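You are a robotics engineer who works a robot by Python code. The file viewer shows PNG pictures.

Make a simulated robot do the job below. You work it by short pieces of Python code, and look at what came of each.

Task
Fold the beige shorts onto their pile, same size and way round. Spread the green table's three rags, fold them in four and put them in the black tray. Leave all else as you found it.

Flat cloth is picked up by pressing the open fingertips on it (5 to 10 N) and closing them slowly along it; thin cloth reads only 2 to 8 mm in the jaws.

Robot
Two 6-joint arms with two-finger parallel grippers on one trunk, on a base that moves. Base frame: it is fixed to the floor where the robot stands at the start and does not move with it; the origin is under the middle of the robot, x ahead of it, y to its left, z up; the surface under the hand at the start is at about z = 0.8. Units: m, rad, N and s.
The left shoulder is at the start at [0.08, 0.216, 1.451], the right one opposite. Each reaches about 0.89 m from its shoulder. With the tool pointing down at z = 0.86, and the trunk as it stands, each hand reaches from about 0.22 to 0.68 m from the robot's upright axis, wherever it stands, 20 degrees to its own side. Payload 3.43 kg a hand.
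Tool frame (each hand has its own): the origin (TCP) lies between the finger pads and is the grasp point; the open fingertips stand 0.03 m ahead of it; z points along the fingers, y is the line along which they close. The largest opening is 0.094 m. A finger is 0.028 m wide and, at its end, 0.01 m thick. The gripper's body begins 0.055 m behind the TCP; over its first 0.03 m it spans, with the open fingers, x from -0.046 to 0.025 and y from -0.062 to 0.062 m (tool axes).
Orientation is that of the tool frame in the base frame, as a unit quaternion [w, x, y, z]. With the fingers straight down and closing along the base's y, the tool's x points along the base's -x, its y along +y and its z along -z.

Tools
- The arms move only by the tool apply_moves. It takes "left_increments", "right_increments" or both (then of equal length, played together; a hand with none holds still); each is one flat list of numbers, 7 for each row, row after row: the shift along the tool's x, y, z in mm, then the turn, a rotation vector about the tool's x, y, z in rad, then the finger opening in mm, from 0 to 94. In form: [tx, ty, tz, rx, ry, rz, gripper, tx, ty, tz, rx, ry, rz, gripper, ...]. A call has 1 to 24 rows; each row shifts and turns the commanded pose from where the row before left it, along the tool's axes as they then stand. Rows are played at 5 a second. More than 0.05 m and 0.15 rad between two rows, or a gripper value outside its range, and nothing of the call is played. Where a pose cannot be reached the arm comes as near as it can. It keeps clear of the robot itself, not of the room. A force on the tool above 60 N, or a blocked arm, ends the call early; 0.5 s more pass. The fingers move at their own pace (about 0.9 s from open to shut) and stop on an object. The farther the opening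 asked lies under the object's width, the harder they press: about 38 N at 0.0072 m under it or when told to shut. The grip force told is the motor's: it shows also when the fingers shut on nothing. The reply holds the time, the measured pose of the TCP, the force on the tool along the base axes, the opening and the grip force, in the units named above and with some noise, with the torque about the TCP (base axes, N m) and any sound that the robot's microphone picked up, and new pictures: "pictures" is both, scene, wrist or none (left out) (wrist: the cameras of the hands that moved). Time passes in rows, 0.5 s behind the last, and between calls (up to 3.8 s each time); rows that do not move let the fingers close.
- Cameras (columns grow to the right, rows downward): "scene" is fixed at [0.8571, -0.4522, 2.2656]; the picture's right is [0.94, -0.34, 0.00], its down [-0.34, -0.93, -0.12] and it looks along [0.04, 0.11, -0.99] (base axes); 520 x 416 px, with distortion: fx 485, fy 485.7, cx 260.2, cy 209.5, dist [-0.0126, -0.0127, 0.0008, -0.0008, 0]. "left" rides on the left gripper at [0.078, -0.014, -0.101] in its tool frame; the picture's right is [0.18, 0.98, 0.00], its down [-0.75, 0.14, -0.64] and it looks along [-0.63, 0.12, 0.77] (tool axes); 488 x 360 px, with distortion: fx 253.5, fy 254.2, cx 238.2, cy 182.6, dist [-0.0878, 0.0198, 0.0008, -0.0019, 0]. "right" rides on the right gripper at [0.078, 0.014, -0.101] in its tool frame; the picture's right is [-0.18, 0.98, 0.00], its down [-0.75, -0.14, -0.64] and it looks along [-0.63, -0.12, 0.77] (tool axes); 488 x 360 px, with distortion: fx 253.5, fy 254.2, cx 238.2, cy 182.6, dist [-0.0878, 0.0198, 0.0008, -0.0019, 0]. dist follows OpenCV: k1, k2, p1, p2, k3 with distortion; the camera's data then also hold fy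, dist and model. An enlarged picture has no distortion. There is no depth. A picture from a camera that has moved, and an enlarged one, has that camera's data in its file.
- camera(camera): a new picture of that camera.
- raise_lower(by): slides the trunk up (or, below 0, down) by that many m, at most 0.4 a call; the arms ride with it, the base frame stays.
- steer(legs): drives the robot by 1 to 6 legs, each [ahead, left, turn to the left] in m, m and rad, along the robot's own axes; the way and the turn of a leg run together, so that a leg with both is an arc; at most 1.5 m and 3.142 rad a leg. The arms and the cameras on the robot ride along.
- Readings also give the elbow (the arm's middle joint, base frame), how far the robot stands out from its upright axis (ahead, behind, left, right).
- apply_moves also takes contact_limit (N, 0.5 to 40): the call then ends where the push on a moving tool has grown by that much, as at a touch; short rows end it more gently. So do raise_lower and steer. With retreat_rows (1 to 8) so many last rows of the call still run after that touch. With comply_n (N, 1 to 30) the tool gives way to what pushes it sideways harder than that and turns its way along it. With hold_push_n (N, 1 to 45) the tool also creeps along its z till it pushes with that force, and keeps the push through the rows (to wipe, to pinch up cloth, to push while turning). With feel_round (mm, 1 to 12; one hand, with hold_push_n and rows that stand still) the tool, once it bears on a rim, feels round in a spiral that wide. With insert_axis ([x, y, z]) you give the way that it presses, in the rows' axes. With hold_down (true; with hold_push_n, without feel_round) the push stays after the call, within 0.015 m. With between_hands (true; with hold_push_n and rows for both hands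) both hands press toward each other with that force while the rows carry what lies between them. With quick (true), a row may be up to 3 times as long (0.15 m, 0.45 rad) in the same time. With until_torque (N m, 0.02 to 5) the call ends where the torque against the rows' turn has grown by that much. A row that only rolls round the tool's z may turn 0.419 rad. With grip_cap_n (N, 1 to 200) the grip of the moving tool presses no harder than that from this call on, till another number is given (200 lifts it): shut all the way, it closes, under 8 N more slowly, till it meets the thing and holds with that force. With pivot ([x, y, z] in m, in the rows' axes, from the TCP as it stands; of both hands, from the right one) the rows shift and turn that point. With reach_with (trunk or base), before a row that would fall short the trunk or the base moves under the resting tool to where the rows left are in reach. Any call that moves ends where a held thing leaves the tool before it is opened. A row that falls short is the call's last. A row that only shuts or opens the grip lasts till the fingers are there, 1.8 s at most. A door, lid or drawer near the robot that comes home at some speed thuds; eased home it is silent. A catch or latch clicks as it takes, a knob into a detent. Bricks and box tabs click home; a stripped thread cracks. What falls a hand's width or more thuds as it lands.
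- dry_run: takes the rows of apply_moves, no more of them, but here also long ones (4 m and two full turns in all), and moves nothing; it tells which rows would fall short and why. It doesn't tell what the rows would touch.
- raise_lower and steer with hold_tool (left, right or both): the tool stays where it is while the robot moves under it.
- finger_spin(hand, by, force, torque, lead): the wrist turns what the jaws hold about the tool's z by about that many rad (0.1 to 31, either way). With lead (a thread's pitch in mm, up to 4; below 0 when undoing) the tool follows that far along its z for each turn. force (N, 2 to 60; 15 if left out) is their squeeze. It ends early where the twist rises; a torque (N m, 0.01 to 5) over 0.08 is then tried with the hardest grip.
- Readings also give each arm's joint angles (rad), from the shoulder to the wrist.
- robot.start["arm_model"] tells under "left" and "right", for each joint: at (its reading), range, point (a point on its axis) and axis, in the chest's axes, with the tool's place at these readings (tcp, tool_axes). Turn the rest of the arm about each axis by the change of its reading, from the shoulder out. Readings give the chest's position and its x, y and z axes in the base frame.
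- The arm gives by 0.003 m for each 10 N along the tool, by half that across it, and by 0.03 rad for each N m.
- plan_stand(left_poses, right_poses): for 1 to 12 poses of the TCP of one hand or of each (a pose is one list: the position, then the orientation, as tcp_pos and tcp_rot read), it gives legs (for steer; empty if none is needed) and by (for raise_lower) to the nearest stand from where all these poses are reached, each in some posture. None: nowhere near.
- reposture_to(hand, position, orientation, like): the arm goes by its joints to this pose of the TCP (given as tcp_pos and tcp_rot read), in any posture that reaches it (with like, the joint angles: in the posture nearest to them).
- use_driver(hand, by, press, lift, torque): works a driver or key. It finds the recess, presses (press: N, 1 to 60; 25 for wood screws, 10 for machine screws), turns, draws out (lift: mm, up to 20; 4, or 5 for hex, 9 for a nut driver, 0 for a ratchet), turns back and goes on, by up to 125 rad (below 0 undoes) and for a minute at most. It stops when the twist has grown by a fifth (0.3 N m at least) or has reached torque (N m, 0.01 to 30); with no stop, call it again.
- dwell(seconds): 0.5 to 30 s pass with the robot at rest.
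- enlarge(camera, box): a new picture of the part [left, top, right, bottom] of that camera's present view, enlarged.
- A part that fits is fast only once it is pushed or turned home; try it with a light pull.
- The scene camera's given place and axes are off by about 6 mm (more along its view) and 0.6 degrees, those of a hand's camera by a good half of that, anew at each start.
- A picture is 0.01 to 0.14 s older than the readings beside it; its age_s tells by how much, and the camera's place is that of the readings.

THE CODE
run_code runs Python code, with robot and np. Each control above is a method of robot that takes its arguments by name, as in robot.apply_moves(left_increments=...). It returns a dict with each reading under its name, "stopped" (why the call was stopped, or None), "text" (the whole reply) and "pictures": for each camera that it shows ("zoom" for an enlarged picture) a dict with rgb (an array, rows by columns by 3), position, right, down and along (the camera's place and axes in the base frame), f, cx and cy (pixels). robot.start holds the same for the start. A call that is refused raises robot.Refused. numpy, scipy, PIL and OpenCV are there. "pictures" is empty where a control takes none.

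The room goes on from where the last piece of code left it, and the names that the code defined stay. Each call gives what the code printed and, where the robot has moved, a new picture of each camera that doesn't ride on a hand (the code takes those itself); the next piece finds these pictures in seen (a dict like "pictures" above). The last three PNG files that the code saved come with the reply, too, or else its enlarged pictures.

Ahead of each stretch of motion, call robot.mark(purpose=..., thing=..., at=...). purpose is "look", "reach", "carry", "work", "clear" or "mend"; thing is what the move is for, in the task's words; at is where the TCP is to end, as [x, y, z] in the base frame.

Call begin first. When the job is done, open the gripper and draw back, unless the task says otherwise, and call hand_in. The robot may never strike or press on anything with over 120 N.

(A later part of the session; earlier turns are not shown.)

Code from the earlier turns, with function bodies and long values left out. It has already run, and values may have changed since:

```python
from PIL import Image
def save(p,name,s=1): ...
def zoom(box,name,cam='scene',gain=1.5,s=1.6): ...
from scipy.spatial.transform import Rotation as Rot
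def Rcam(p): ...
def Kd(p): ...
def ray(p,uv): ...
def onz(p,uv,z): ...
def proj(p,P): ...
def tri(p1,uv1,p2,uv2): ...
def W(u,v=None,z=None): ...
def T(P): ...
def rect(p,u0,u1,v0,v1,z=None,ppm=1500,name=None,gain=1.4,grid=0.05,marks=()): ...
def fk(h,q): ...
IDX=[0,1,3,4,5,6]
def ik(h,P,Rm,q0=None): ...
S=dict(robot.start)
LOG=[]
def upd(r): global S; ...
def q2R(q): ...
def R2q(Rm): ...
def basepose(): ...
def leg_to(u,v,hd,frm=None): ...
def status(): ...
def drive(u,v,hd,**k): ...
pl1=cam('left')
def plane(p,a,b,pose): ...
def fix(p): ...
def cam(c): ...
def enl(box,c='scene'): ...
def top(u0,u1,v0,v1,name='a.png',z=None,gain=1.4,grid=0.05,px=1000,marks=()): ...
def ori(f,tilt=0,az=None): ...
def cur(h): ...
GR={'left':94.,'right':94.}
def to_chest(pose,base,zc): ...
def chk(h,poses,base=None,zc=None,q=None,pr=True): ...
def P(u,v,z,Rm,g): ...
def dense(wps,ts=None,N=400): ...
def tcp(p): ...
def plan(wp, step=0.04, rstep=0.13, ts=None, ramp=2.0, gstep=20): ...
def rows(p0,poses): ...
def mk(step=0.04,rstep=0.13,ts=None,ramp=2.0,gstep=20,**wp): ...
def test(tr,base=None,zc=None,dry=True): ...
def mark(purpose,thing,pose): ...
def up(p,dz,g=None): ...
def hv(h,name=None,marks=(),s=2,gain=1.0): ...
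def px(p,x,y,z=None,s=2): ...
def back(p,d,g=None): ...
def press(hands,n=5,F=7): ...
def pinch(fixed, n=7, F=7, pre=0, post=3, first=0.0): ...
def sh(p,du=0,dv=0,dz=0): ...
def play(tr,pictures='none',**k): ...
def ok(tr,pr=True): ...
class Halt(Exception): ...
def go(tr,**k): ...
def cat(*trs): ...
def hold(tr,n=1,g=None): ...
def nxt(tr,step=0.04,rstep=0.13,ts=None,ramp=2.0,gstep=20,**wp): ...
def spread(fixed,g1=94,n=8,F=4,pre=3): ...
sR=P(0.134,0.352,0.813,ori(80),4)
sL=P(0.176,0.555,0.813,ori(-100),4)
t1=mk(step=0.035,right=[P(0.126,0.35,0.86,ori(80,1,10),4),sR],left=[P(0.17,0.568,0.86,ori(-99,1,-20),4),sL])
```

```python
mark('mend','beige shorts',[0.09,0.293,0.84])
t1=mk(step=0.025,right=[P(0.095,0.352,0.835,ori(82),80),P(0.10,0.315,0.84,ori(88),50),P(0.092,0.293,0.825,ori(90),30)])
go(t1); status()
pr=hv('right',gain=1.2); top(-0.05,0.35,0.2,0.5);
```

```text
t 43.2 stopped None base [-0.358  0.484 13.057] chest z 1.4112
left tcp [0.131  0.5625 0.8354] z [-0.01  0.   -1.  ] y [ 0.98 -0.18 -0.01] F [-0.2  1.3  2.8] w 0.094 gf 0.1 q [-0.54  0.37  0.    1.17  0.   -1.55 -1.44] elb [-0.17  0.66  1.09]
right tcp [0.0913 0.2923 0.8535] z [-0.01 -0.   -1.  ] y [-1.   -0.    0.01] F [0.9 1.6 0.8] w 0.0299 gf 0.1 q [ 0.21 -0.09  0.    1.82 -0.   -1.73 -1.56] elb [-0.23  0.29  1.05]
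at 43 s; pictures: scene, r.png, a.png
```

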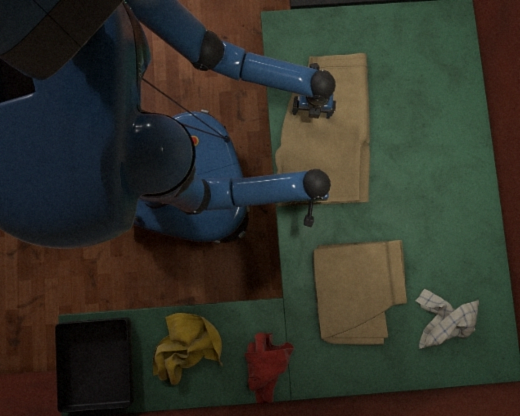

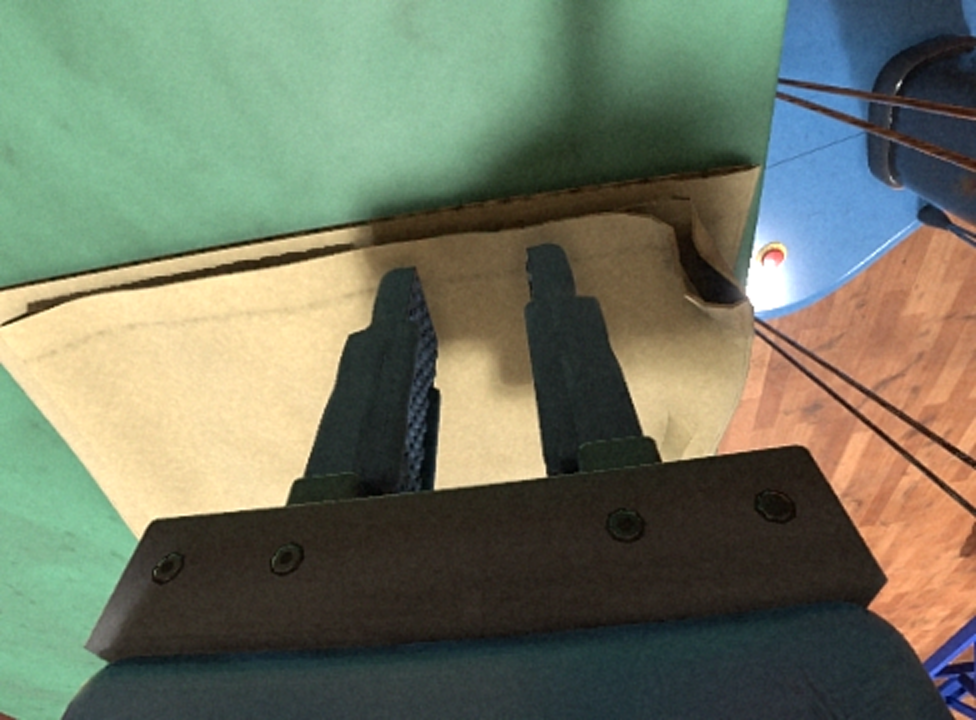

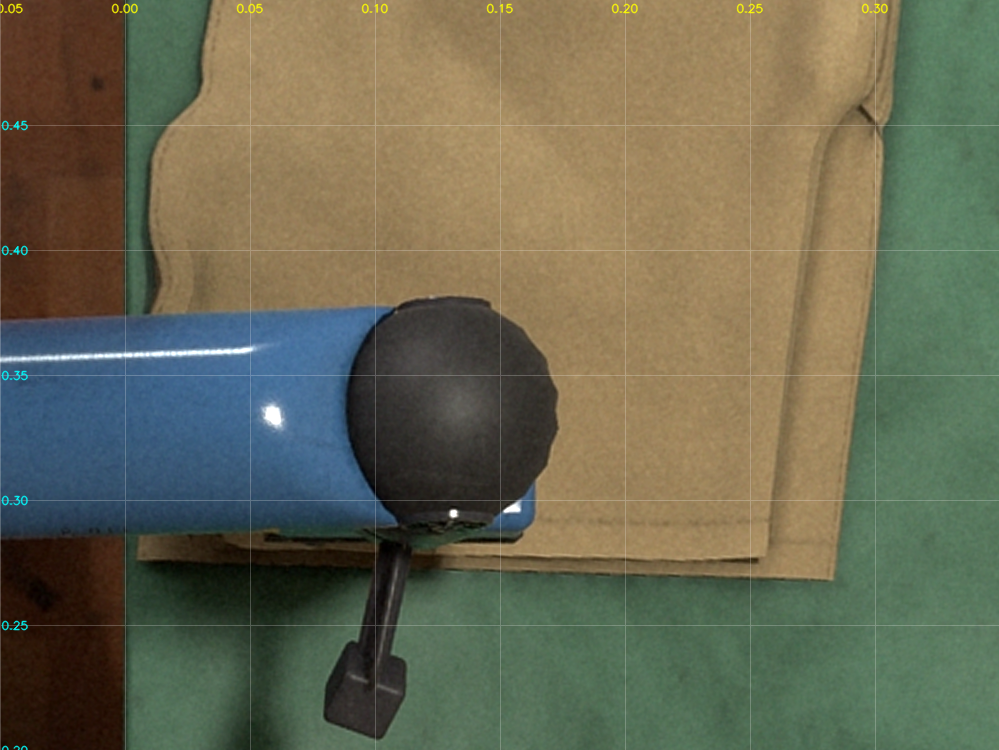

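```python
t1=mk(step=0.014,gstep=14,right=[P(0.078,0.292,0.811,ori(90),34),P(0.06,0.292,0.8085,ori(90),58),P(0.038,0.291,0.8085,ori(90),90)])
go(t1); status()
pr=hv('right',gain=1.2)
```

```text
t 45.1 stopped None base [-0.358  0.484 13.057] chest z 1.4112
left tcp [0.131  0.5624 0.8354] z [-0.01  0.   -1.  ] y [ 0.98 -0.18 -0.01] F [-0.3  1.5  2.8] w 0.094 gf 0.0 q [-0.54  0.37  0.    1.17  0.   -1.55 -1.44] elb [-0.17  0.66  1.09]
right tcp [0.0379 0.2913 0.8381] z [ 0.  0. -1.] y [-1. -0. -0.] F [ 0.6 -0.7 -0.2] w 0.0899 gf 0.1 q [ 0.22 -0.25  0.    1.91  0.   -1.66 -1.56] elb [-0.28  0.29  1.05]
at 45 s; pictures: scene, r.png
```

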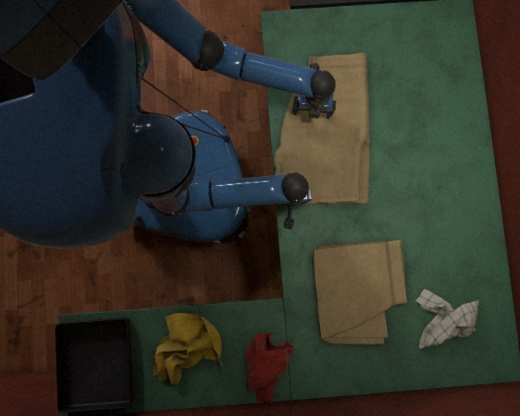

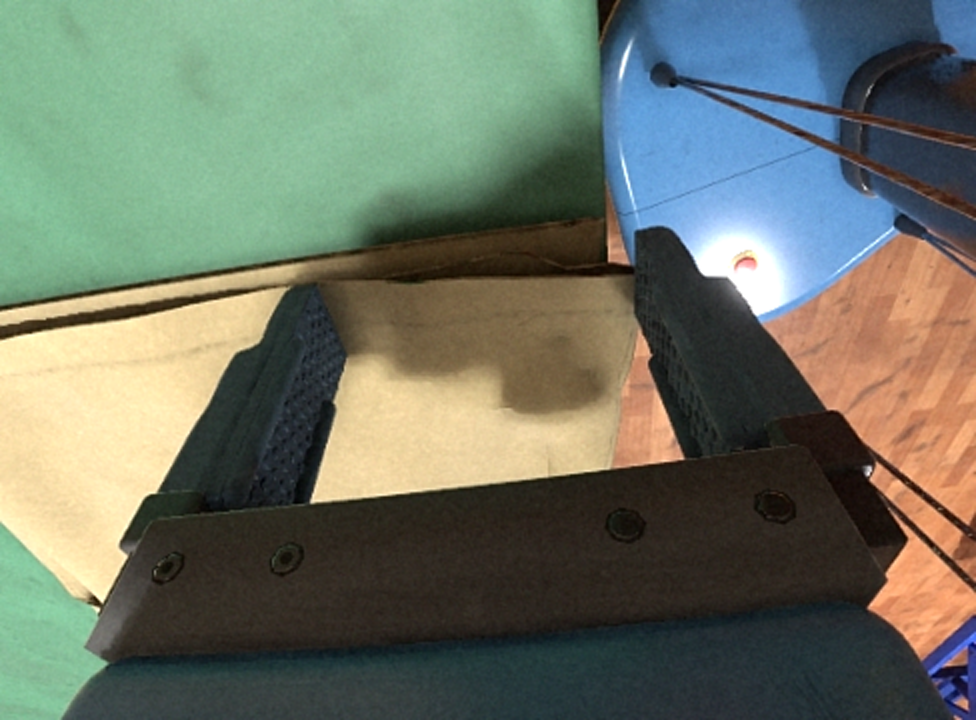

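```python
print('blue',px(pr,925,690,0),px(pr,975,625,0),px(pr,925,690,0.3))
a=enl([400,270,488,360],'right'); save(a,'a.png',1.5)
a=enl([0,200,130,360],'left'); save(a,'b.png',1.5)
a=enl([220,0,400,60]); Image.fromarray(np.clip(a['rgb']*2.,0,255).astype(np.uint8)).resize((1040,834)).save('c.png')
print(px(pl1,785,460,0.8),px(pl1,975,270,0.8),px(pl1,830,480,0.8),px(pl1,975,345,0.8))
```

```text
blue [-2.1486  4.1409  0.    ] [-1.968   3.0875  0.    ] [-1.4549  2.8858  0.3   ]
[0.3635 0.9154 0.8   ] [0.1212 0.9105 0.8   ] [0.3765 0.9932 0.8   ] [0.1771 0.9824 0.8   ]
at 45 s; pictures: a.png, b.png, c.png
```

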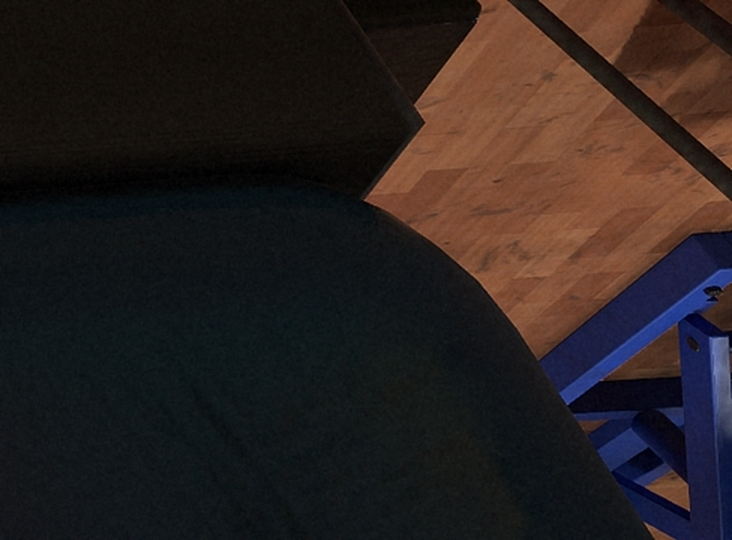

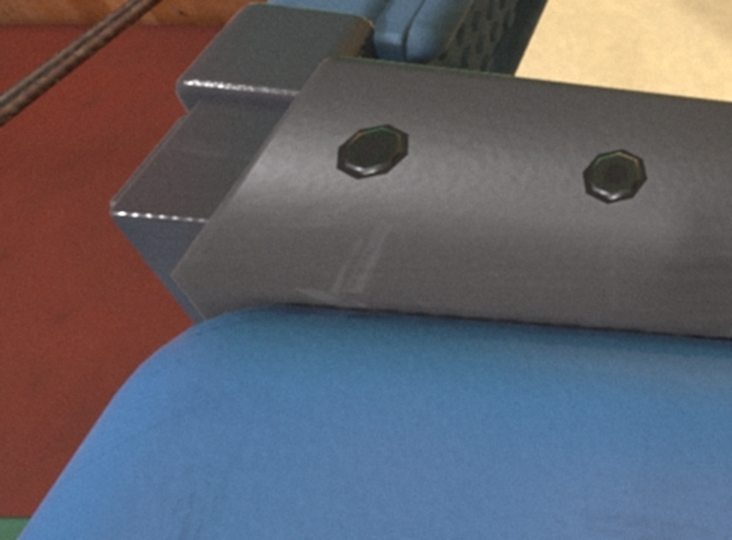

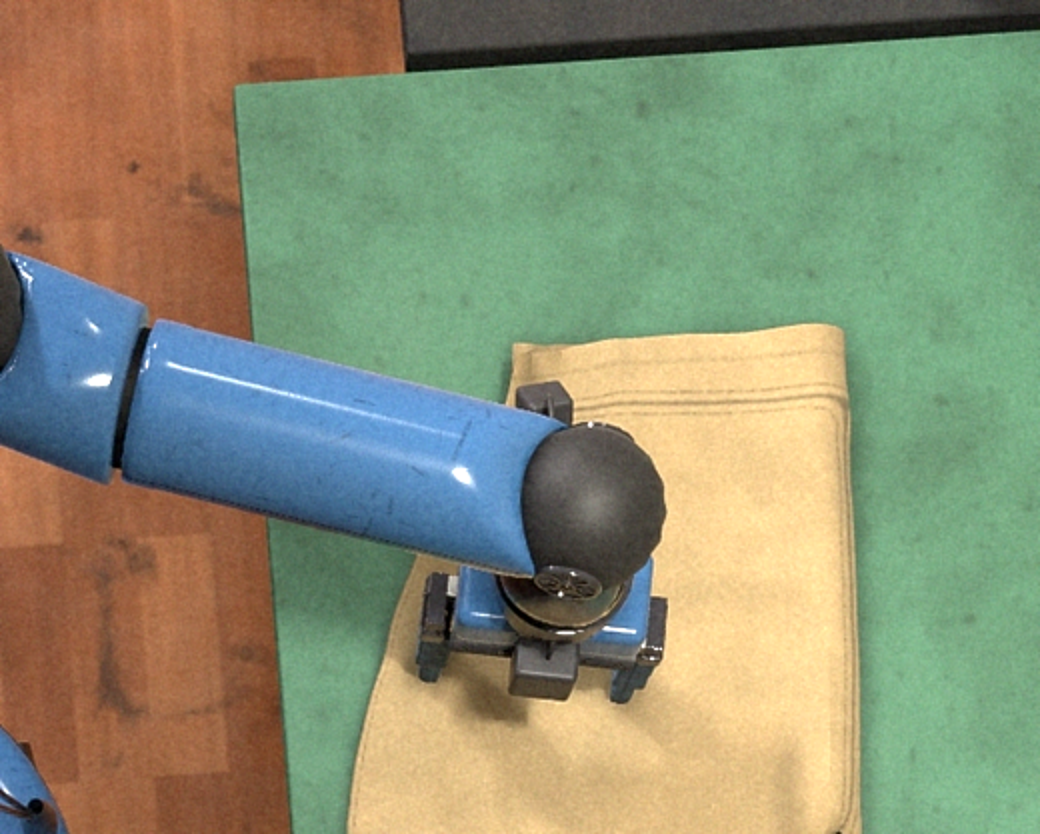

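```python
def rel(p,base,zc):
    b=basepose(); Rb=Rot.from_euler('z',b[2]-base[2],degrees=True).as_matrix()
    return (Rb@(p[0]-[base[0],base[1],zc])+[b[0],b[1],S['chest position'][2]],Rb@p[1],p[2])
def dry_at(base,zc,**wp):
    t=robot.dry_run(**{h+'_increments':rows(cur(h),[rel(p,base,zc) for p in w]) for h,w in wp.items()})['text']
    return t
wL=P(0.306,0.722,0.806,ori(-4,0),40); wR=P(0.166,0.722,0.812,ori(-4,25),40)
mL=P(0.298,0.62,0.975,ori(-4,0),0); mR=P(0.158,0.63,0.975,ori(-4,27),0)
for base in [(-0.22,0.72,-30),(-0.22,0.78,-30),(-0.25,0.75,-20),(-0.2,0.72,-40)]:
    for zc in (1.41,1.47):
        print(base,zc,dry_at(base,zc,left=[up(wL,0.06),wL,mL],right=[up(wR,0.06),wR,mR])[:400])
        for h,w in (('left',[wL,mL]),('right',[wR,mR])):
            o,q=chk(h,w,base,zc,pr=False); print('   ',h,o[:,0].round(3),o[:,1].round(2),q[IDX].round(2))
```

```text
(-0.22, 0.72, -30) 1.41 left hand would fall short: row 3 (row 3: joint 5 at its end (1 is at the shoulder); short by 0.051 m and 0.0 rad; the last pose is in reach with the trunk moved by 0.05 m; with reach_with the robot looks for a place from which the rows are in reach)
right hand would fall short: row 1, 2, 3 (row 1: the arm would meet the robot's body; short by 0.061 m and 0.14 rad; no clear posture reaches the las
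    left [0.    0.025] [0.35 0.  ] [-0.1   0.21  1.89 -0.   -2.01  0.56]
    right [0. 0.] [0.72 0.31] [-0.96  0.04  2.08 -0.22 -1.7   0.43]
(-0.22, 0.72, -30) 1.47 right hand would fall short: row 1, 2, 3 (row 1: the arm would meet the robot's body; short by 0.061 m and 0.14 rad; no clear posture reaches the last pose from here; it does with the base -0.1 m ahead and 0.0 to the left and the trunk moved by -0.15; with reach_with the robot looks for a place from which the rows are in reach)
    left [0. 0.] [0.54 0.05] [-0.1   0.21  1.75 -0.   -1.96  0.56]
    right [0. 0.] [0.72 0.49] [-0.96 -0.01  1.94 -0.22 -1.51  0.47]
(-0.22, 0.78, -30) 1.41 left hand would fall short: row 3 (row 3: joint 5 at its end (1 is at the shoulder); short by 0.036 m and 0.0 rad; the last pose is in reach with the trunk moved by 0.05 m; with reach_with the robot looks for a place from which the rows are in reach)
right hand would fall short: row 1, 2 (row 1: the arm would meet the robot's body; short by 0.014 m and 0.035 rad; no clear posture reaches the last 
    left [0.    0.017] [0.37 0.  ] [-0.21  0.33  1.74 -0.   -2.01  0.66]
    right [0. 0.] [0.76 0.33] [-0.79 -0.01  2.14 -0.15 -1.68  0.28]
(-0.22, 0.78, -30) 1.47 right hand would fall short: row 1, 2 (row 1: the arm would meet the robot's body; short by 0.014 m and 0.035 rad; no clear posture reaches the last pose from here; it does with the base 0.071 m ahead and 0.071 to the left; with reach_with the robot looks for a place from which the rows are in reach)
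    left [0. 0.] [0.56 0.09] [-0.21  0.32  1.6  -0.   -1.92  0.66]
    right [0. 0.] [0.85 0.52] [-0.79 -0.07  2.   -0.15 -1.49  0.31]
(-0.25, 0.75, -20) 1.41 every row is in reach
    left [0.    0.002] [0.42 0.  ] [-0.3   0.48  1.54 -0.   -2.01  0.58]
    right [0. 0.] [0.74 0.31] [-0.72 -0.01  2.14 -0.2  -1.7   0.37]
(-0.25, 0.75, -20) 1.47 every row is in reach
    left [0. 0.] [0.63 0.16] [-0.3   0.44  1.41 -0.   -1.85  0.58]
    right [0. 0.] [0.93 0.5 ] [-0.72 -0.07  2.   -0.2  -1.5   0.41]
(-0.2, 0.72, -40) 1.41 left hand would fall short: row 3 (row 3: joint 5 at its end (1 is at the shoulder); short by 0.066 m and 0.0 rad; no clear posture reaches the last pose from here; it does with the base -0.141 m ahead and 0.141 to the left; it does with the tool turned by [0.14, -0.227, 0.0] rad about the base axes; with reach_with the robot looks for a place from which the rows are in reach)
right hand would fal
    left [0.    0.032] [0.34 0.  ] [ 0.08  0.05  2.09 -0.   -2.01  0.55]
    right [0. 0.] [0.59 0.32] [-1.08  0.08  2.04 -0.2  -1.68  0.39]
(-0.2, 0.72, -40) 1.47 right hand would fall short: row 1, 2, 3 (row 1: the arm would meet the robot's body; short by 0.131 m and 0.227 rad; no clear posture reaches the last pose from here; it does with the base -0.1 m ahead and 0.0 to the left and the trunk moved by -0.15; with reach_with the robot looks for a place from which the rows are in reach)
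    left [0. 0.] [0.53 0.01] [ 0.08  0.07  1.93 -0.   -2.    0.55]
    right [0. 0.] [0.59 0.51] [-1.08  0.02  1.9  -0.2  -1.5   0.43]
at 45 s; pictures: scene
```

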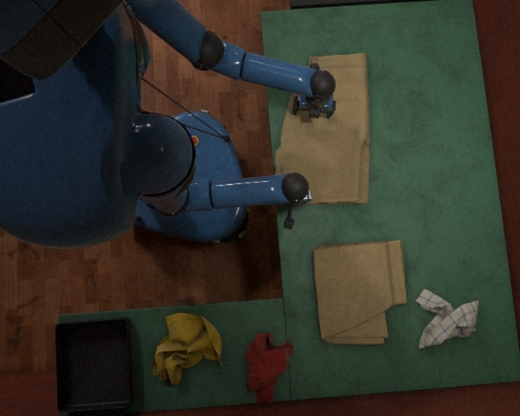

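```python
B2=(-0.25,0.75,-20)
wL=P(0.307,0.716,0.806,ori(-3,0),40); wR=P(0.164,0.717,0.811,ori(-3,20),40)
print(dry_at(B2,1.411,left=[up(wL,0.07),wL],right=[up(wR,0.07),wR]))
aL=rel(up(wL,0.07),B2,1.411); aR=rel(up(wR,0.07),B2,1.411); print(aL[0],aR[0])
mark('reach','beige shorts',wL)
t1=mk(left=[up(cur('left'),0.05),aL],right=[up(cur('right'),0.05),aR],ts=[0,1,5])
go(t1); r=drive(*B2); print(r['stopped']); status()
pl=hv('left');pr=hv('right',gain=1.2); zs=top(-0.05,0.5,0.2,0.85);
```

```text
every row is in reach
[0.12771555 0.75932606 0.8762    ] [0.00731786 0.68216133 0.8812    ]
None
t 52.2 stopped None base [ -0.244   0.735 -20.805] chest z 1.4112
left tcp [0.3136 0.6979 0.905 ] z [-0. -0. -1.] y [ 0.07  1.   -0.  ] F [1.3 0.8 0.3] w 0.0409 gf 0.0 q [-0.12  0.29  0.    1.51  0.   -1.8   0.41] elb [0.03 0.84 1.08]
right tcp [0.1616 0.7011 0.9086] z [ 0.34 -0.03 -0.94] y [ 0.07  1.   -0.  ] F [1.  1.  0.8] w 0.0397 gf 0.0 q [-0.9   0.11  0.    1.72 -0.2  -1.54  0.58] elb [-0.18  0.55  1.06]
at 52 s; pictures: scene, l.png, r.png, a.png
```

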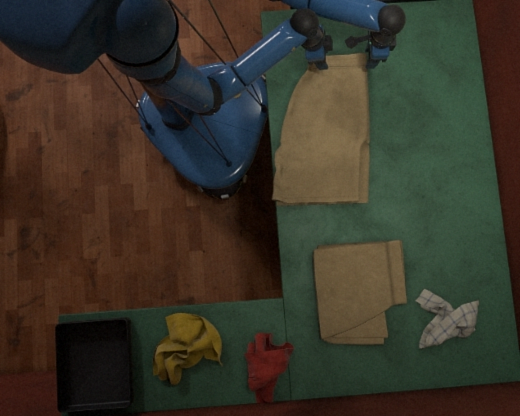

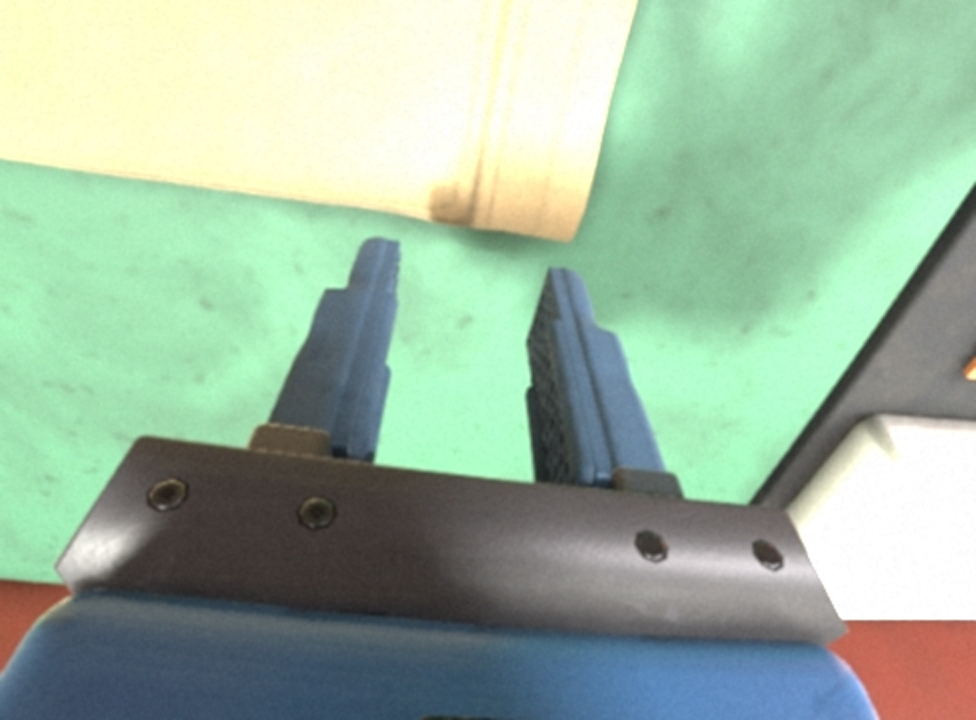

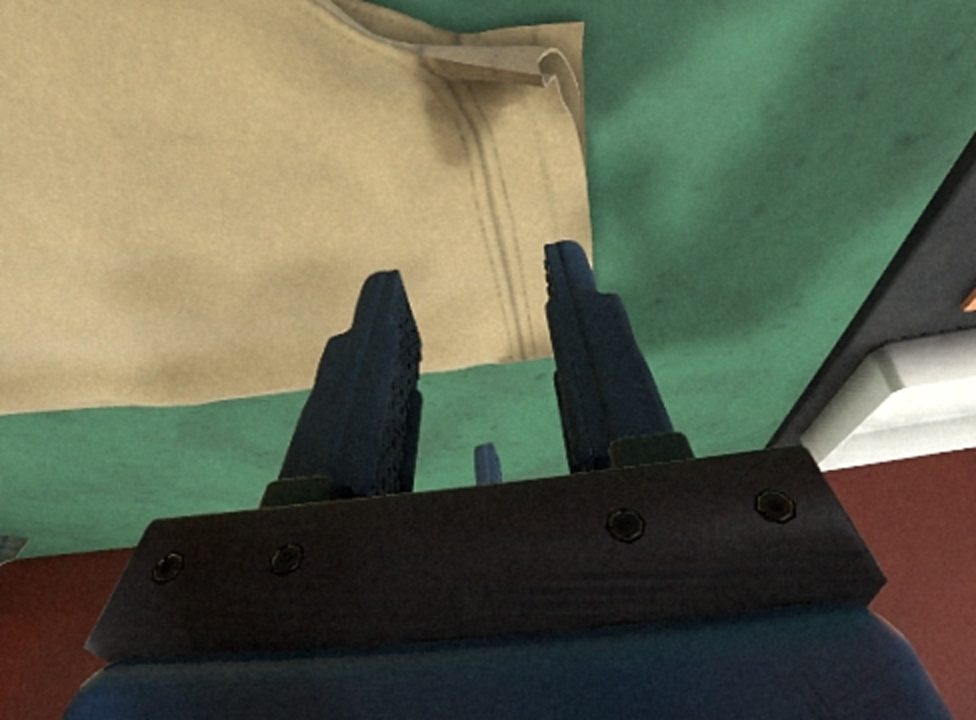

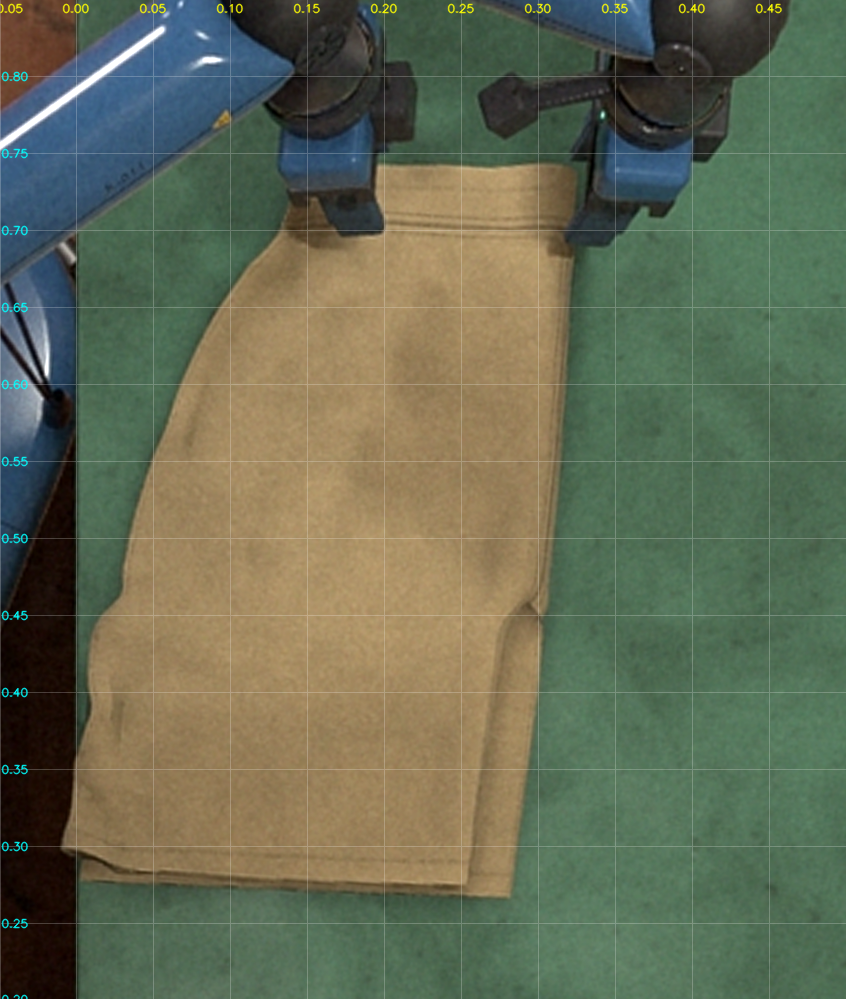

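```python
print('L corner',px(pl,573,241,0.81),px(pl,473,228,0.81),px(pl,636,3,0.807))
print('R corner',px(pr,582,22,0.803),px(pr,460,34,0.803),px(pr,585,180,0.808),px(pr,527,360,0.81),px(pr,548,88,0.812))
a=enl([180,0,330,100],'right'); save(a,'a.png',1.5)
```

```text
L corner [0.3249 0.74   0.81  ] [0.324  0.6978 0.81  ] [0.239  0.7428 0.807 ]
R corner [0.1431 0.7469 0.803 ] [0.1364 0.7075 0.803 ] [0.2044 0.7422 0.808 ] [0.3373 0.6951 0.81  ] [0.1575 0.7323 0.812 ]
at 52 s; pictures: a.png
```

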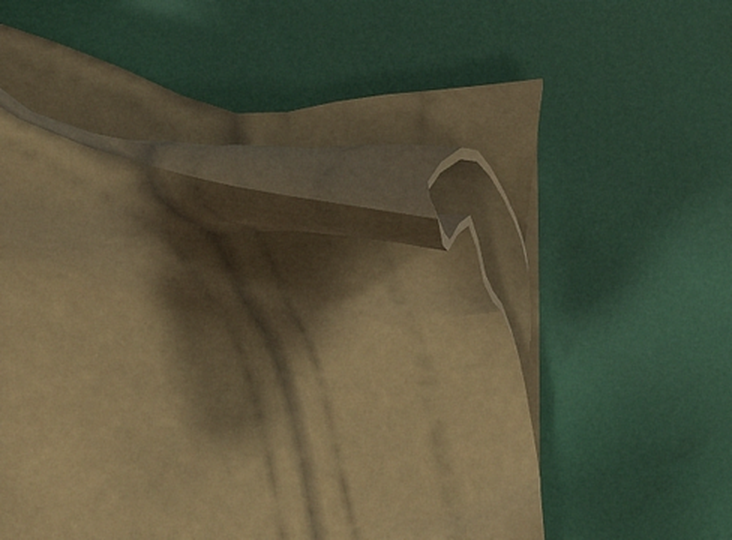

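```python
wL=P(0.306,0.713,0.811,ori(-3,0),40); wR=P(0.160,0.714,0.815,ori(-3,20),40)
t1=mk(step=0.025,left=[sh(wL,0.002,-0.002,0.025),sh(wL,0,0,0.01),wL],right=[sh(wR,0.028,-0.002,0.025),sh(wR,0.022,0,0.003),wR],ts=[0,2,3,4.2])
go(t1)
mark('work','beige shorts',wL)
pinch({'right':-1,'left':-1},pre=5,n=6); status()
print(cur('left')[0],cur('right')[0])
pl=hv('left');pr=hv('right',gain=1.2)
```

```text
>> None ['left_mean force: [0.6, 3.15, 6.94]', 'right_mean force: [0.86, 3.48, 7.43]']
t 56.9 stopped None base [ -0.244   0.735 -20.805] chest z 1.4112
left tcp [0.3036 0.6932 0.8368] z [ 0.01  0.   -1.  ] y [0.05 1.   0.  ] F [-0.   3.1  6.4] w 0.0075 gf 3.8 q [-0.13  0.27  0.    1.32 -0.   -1.58  0.45] elb [0.02 0.85 1.07]
right tcp [0.1513 0.6956 0.8386] z [ 0.35 -0.01 -0.94] y [0.05 1.   0.01] F [-0.5  3.3  6.9] w 0.0041 gf 38.4 q [-0.89  0.07  0.    1.55 -0.19 -1.32  0.6 ] elb [-0.19  0.54  1.05]
[0.30380053 0.69325974 0.80680096] [0.16174921 0.69522847 0.81047914]
at 57 s; pictures: scene, l.png, r.png
```

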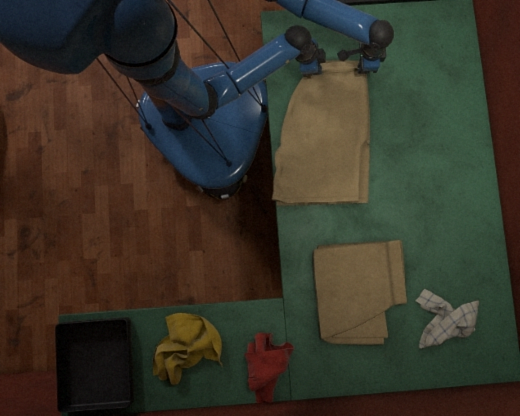

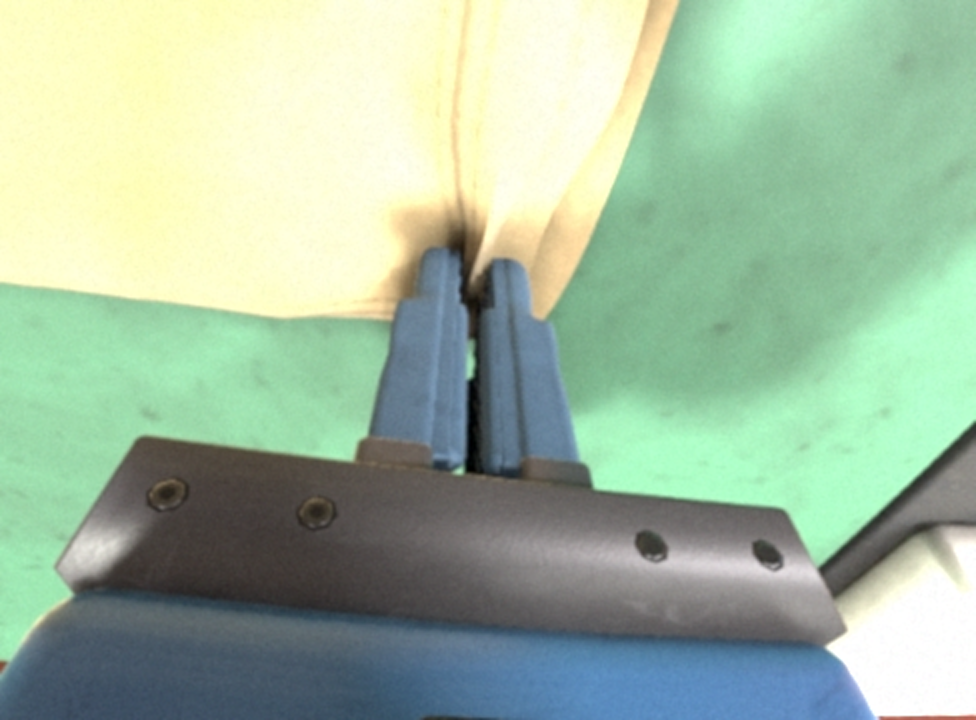

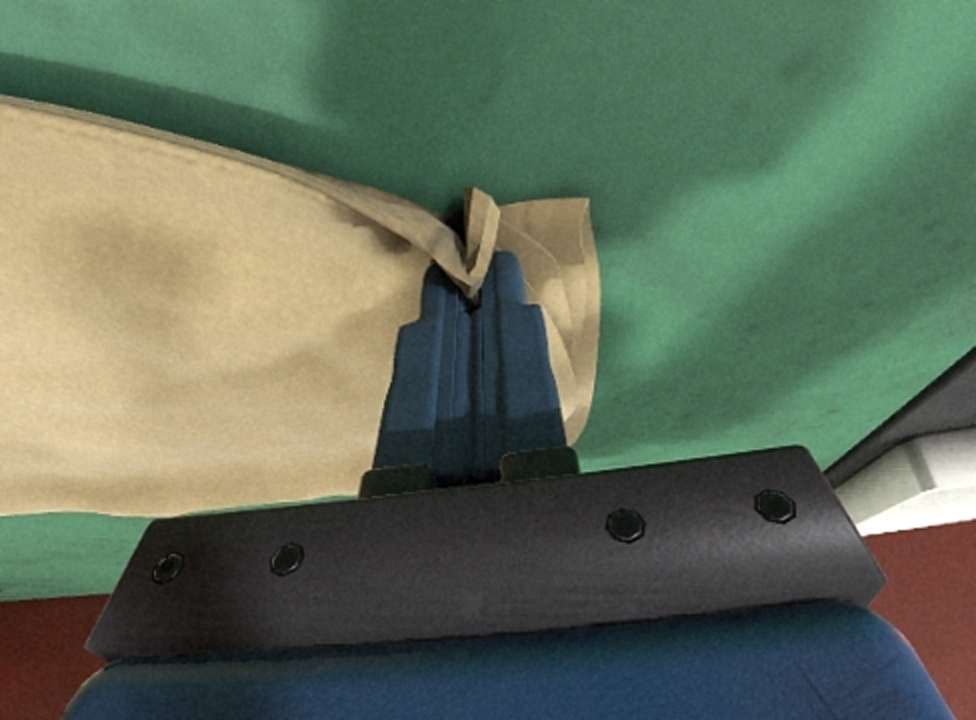

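```python
r=upd(robot.dwell(seconds=0.5)); status()
a=enl([170,70,330,190],'right'); Image.fromarray(np.clip(a['rgb']*1.4,0,255).astype(np.uint8)).resize((976,720),Image.LANCZOS).save('r.png')
a=enl([170,70,330,190],'left'); save(a,'l.png',2)
top(0.05,0.42,0.55,0.82);
print(px(pr,588,198,0.803),px(pr,598,300,0.803),px(pr,498,207,0.803))
```

```text
t 57.4 stopped None base [ -0.244   0.735 -20.805] chest z 1.4112
left tcp [0.3036 0.6932 0.8368] z [ 0.01  0.   -1.  ] y [0.05 1.   0.  ] F [-0.1  3.1  6.6] w 0.0078 gf 4.3 q [-0.13  0.27  0.    1.32 -0.   -1.58  0.45] elb [0.02 0.85 1.07]
right tcp [0.1513 0.6955 0.8386] z [ 0.35 -0.01 -0.94] y [0.05 1.   0.01] F [-0.6  3.4  7. ] w 0.0041 gf 37.9 q [-0.89  0.07  0.    1.55 -0.19 -1.32  0.6 ] elb [-0.19  0.54  1.05]
[0.1427 0.7296 0.803 ] [0.1899 0.7313 0.803 ] [0.1393 0.7057 0.803 ]
at 57 s; pictures: scene, r.png, l.png, a.png
```

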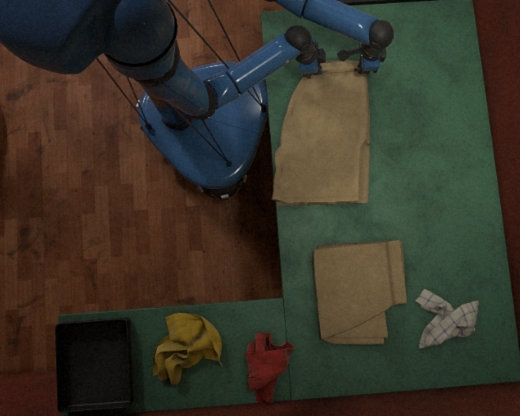

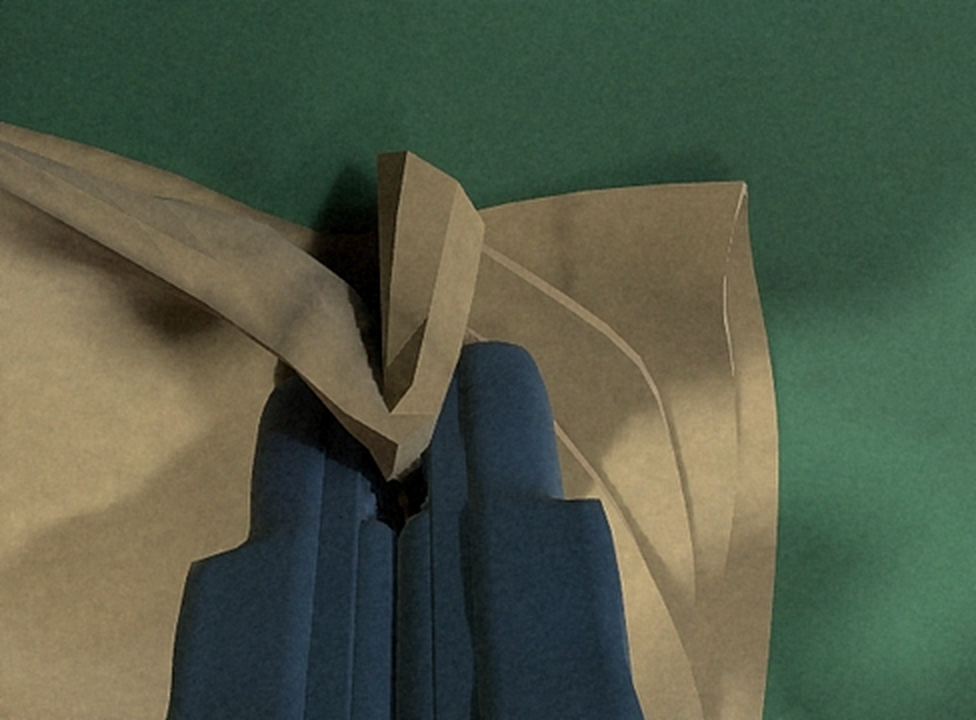

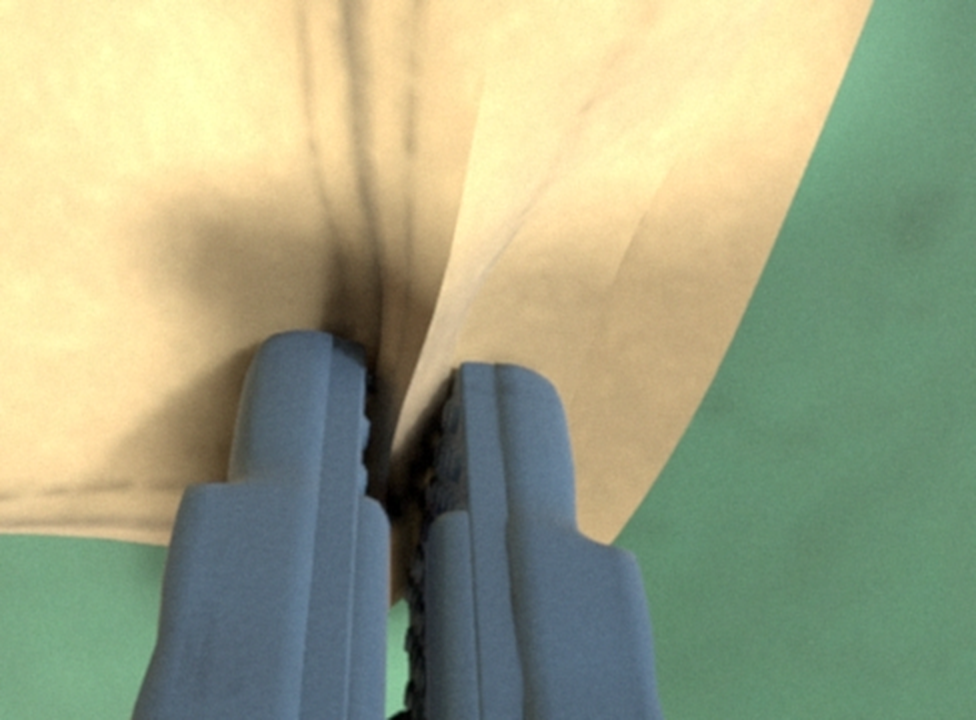

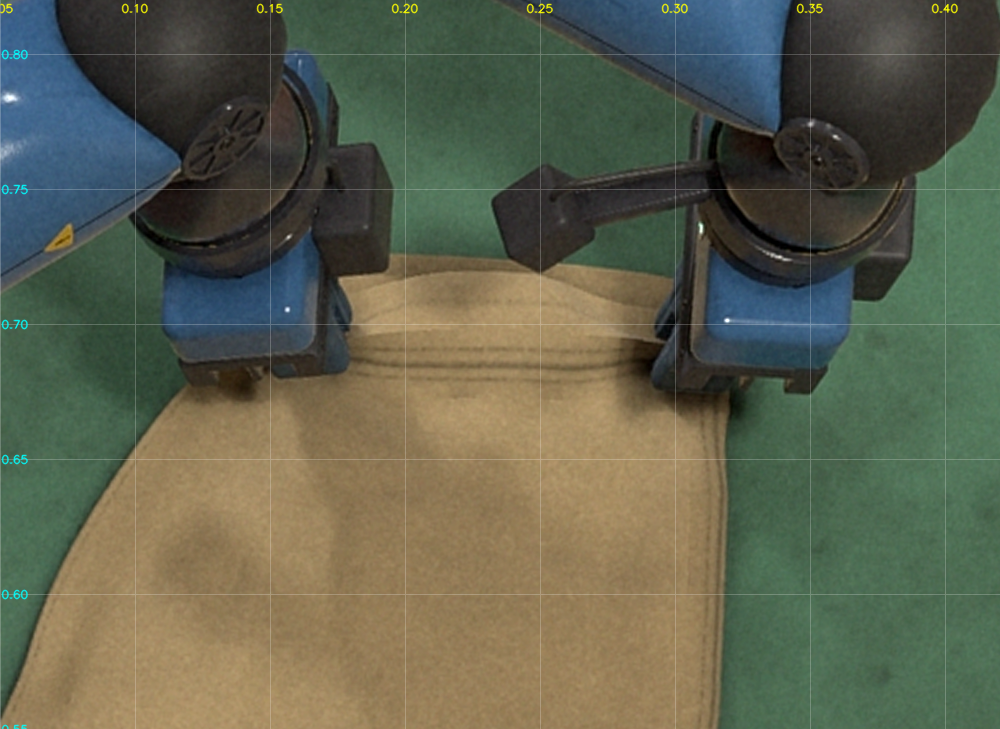

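```python
acc=np.mean([enl([205,85,275,140],'right')['rgb'].astype(float) for _ in range(4)],0)
Image.fromarray((255*np.clip(acc/140,0,1)**0.55).astype(np.uint8)).resize((976,720),Image.LANCZOS).save('r.png')
print([ (l['left_gripper_width'],l['left_finger_force']) for l in LOG[-3:]]); print(LOG[-2]['text'])
```

```text
[(0.0371, 0.1), (0.0075, 3.8), (0.0078, 4.3)]
time_s: 56.9
left_tcp_pos: [1.3788, 0.0142, 0.8368]
left_tcp_rot: [0.004, 0.164, 0.986, 0.0]
left_ft_force: [0.8, 3.0, 6.4]
left_mean force: [0.6, 3.15, 6.94]
left_ft_torque: [-0.09, 0.08, 0.01]
left_gripper_width: 0.0075
left_finger_force: 3.8
left_joint angles: [-0.134, 0.272, 0.0, 1.318, -0.005, -1.585, 0.447]
left_elbow: [1.151, 0.237, 1.072]
right_tcp_pos: [1.2329, 0.0578, 0.8386]
right_tcp_rot: [0.175, 0.159, 0.971, -0.026]
right_ft_force: [0.4, 3.3, 6.9]
right_mean force: [0.86, 3.48, 7.43]
right_ft_torque: [-0.23, -0.04, 0.07]
right_gripper_width: 0.0041
right_finger_force: 38.4
right_joint angles: [-0.894, 0.066, 0.0, 1.553, -0.194, -1.319, 0.595]
right_elbow: [0.857, -0.001, 1.052]
left joints allow a turn about the tool's z of: [3.316, -2.443]
right joints allow a turn about the tool's z of: [2.269, -3.491]
trunk travel left (down, up): [-0.743, 0.097]
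robot x, y, heading: [0.8631, 0.2034, -0.638]
stands out: [0.58, 0.4, 0.35, 0.37]
chest position: [0.8615, 0.2059, 1.4112]
chest axes: [[0.8013, -0.5983, 0.0011], [0.5983, 0.8013, -0.0001], [-0.0008, 0.0007, 1.0]]
at 57 s; pictures: r.png
```

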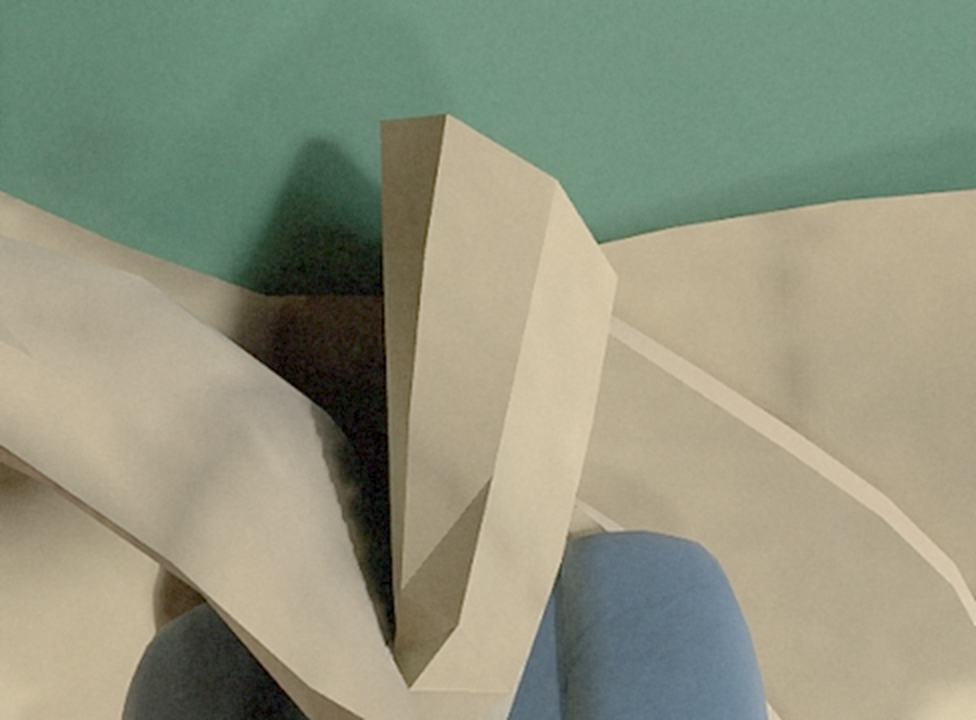

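```python
def rolled(Rm,deg): return Rm@Rot.from_euler('x',deg,degrees=True).as_matrix()
print(rolled(ori(-3,10),2.5)[:,1])
mark('mend','beige shorts',[0.16,0.687,0.84])
cl=cur('left')
t1=mk(step=0.008,gstep=16,right=[P(0.161,0.694,0.8155,ori(-3,18),8),P(0.161,0.687,0.814,rolled(ori(-3,10),2.5),62)],ts=[0,1,4])
t1['left']=[(cl[0]-[0,0,0.001],cl[1],0.)]*len(t1['right'])
go(t1); status()
a=enl([130,50,370,230],'right'); Image.fromarray(np.clip(a['rgb']*1.5,0,255).astype(np.uint8)).resize((976,720),Image.LANCZOS).save('r.png')
a=enl([170,70,330,190],'left'); save(a,'l.png',2)
```

```text
[ 0.05985019  0.99728265 -0.04295671]
t 59.2 stopped None base [ -0.244   0.735 -20.805] chest z 1.4112
left tcp [0.3037 0.6928 0.8366] z [ 0.01  0.   -1.  ] y [0.05 1.   0.  ] F [-0.6  2.9  8. ] w 0.0078 gf 5.1 q [-0.13  0.27  0.    1.32 -0.   -1.58  0.45] elb [0.02 0.85 1.07]
right tcp [0.1546 0.6874 0.8406] z [ 0.17 -0.06 -0.98] y [ 0.06  1.   -0.05] F [ 1.8  1.  -0.5] w 0.0618 gf 0.0 q [-0.85  0.17  0.    1.46 -0.13 -1.51  0.54] elb [-0.16  0.55  1.06]
at 59 s; pictures: scene, r.png, l.png
```

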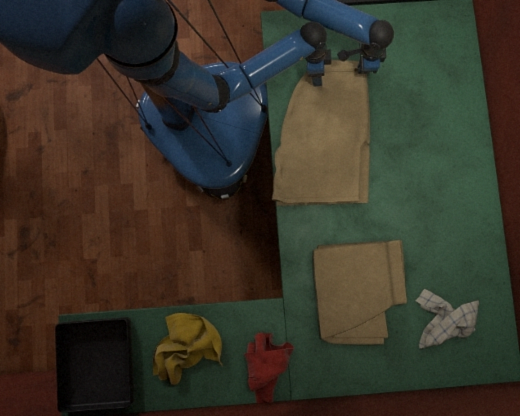

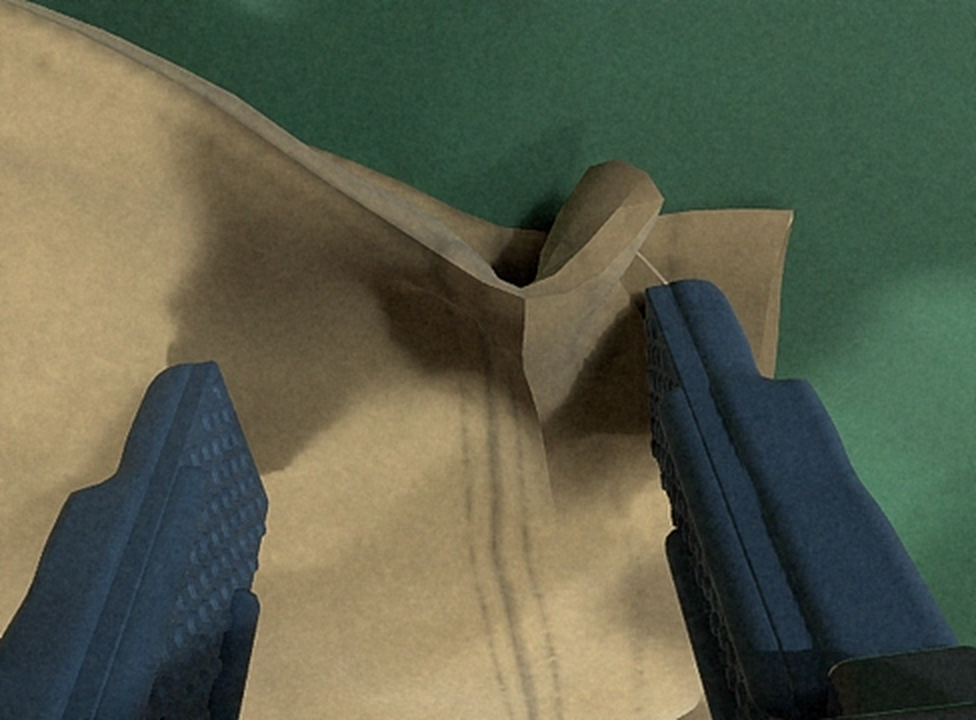

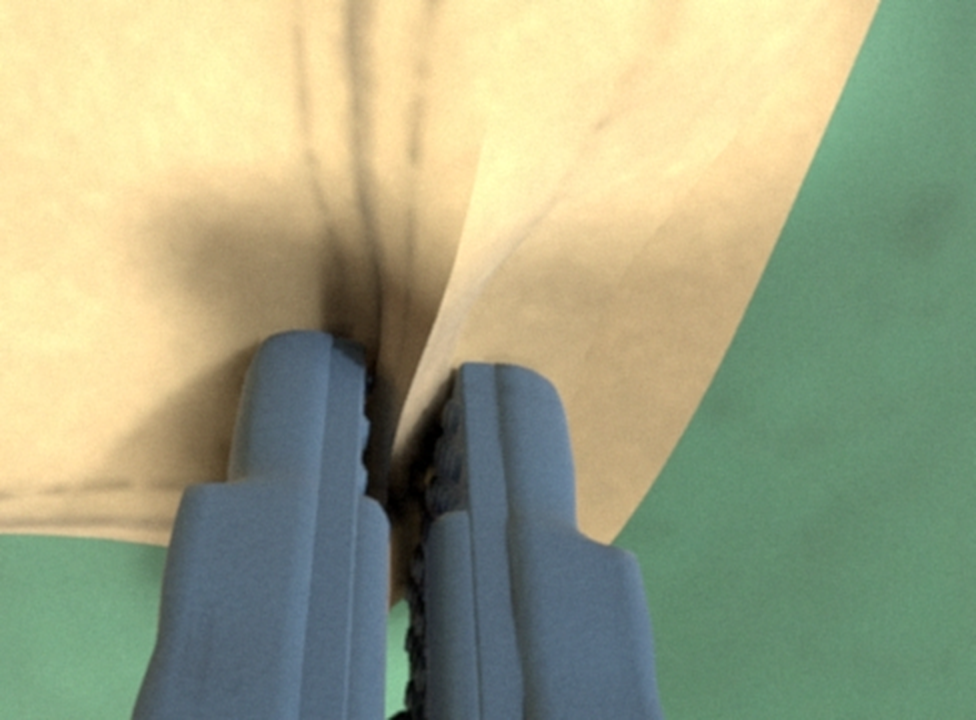

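```python
c0=cur('right'); print(c0[0])
r=press(['right'],4,F=10); status(); print(cur('right')[0])
a=enl([130,50,370,230],'right'); Image.fromarray(np.clip(a['rgb']*1.5,0,255).astype(np.uint8)).resize((976,720),Image.LANCZOS).save('r.png')
print(S['right_ft_torque'],LOG[-2]['right_ft_torque'],S['right_tcp_rot'],LOG[-2]['right_tcp_rot'])
```

```text
[0.1595626  0.68563174 0.81107108]
  >> ['left_mean force: [0.93, 2.79, 7.33]', 'right_mean force: [1.28, 1.4, 6.49]']
t 60.1 stopped None base [ -0.244   0.735 -20.805] chest z 1.4113
left tcp [0.3036 0.6926 0.8366] z [ 0.01  0.   -1.  ] y [0.05 1.   0.  ] F [0.5 3.  7.5] w 0.0078 gf 4.0 q [-0.13  0.28  0.    1.31 -0.   -1.58  0.45] elb [0.03 0.85 1.07]
right tcp [0.156  0.6874 0.837 ] z [ 0.17 -0.05 -0.98] y [ 0.06  1.   -0.04] F [ 0.1  1.7 10.4] w 0.0618 gf 0.0 q [-0.84  0.17  0.    1.45 -0.12 -1.49  0.53] elb [-0.16  0.55  1.06]
[0.16104791 0.68587313 0.8074626 ]
[0.03, 0.47, 0.22] [-0.07, 0.27, 0.13] [0.081, 0.164, 0.983, -0.034] [0.08, 0.164, 0.982, -0.038]
at 60 s; pictures: scene, r.png
```

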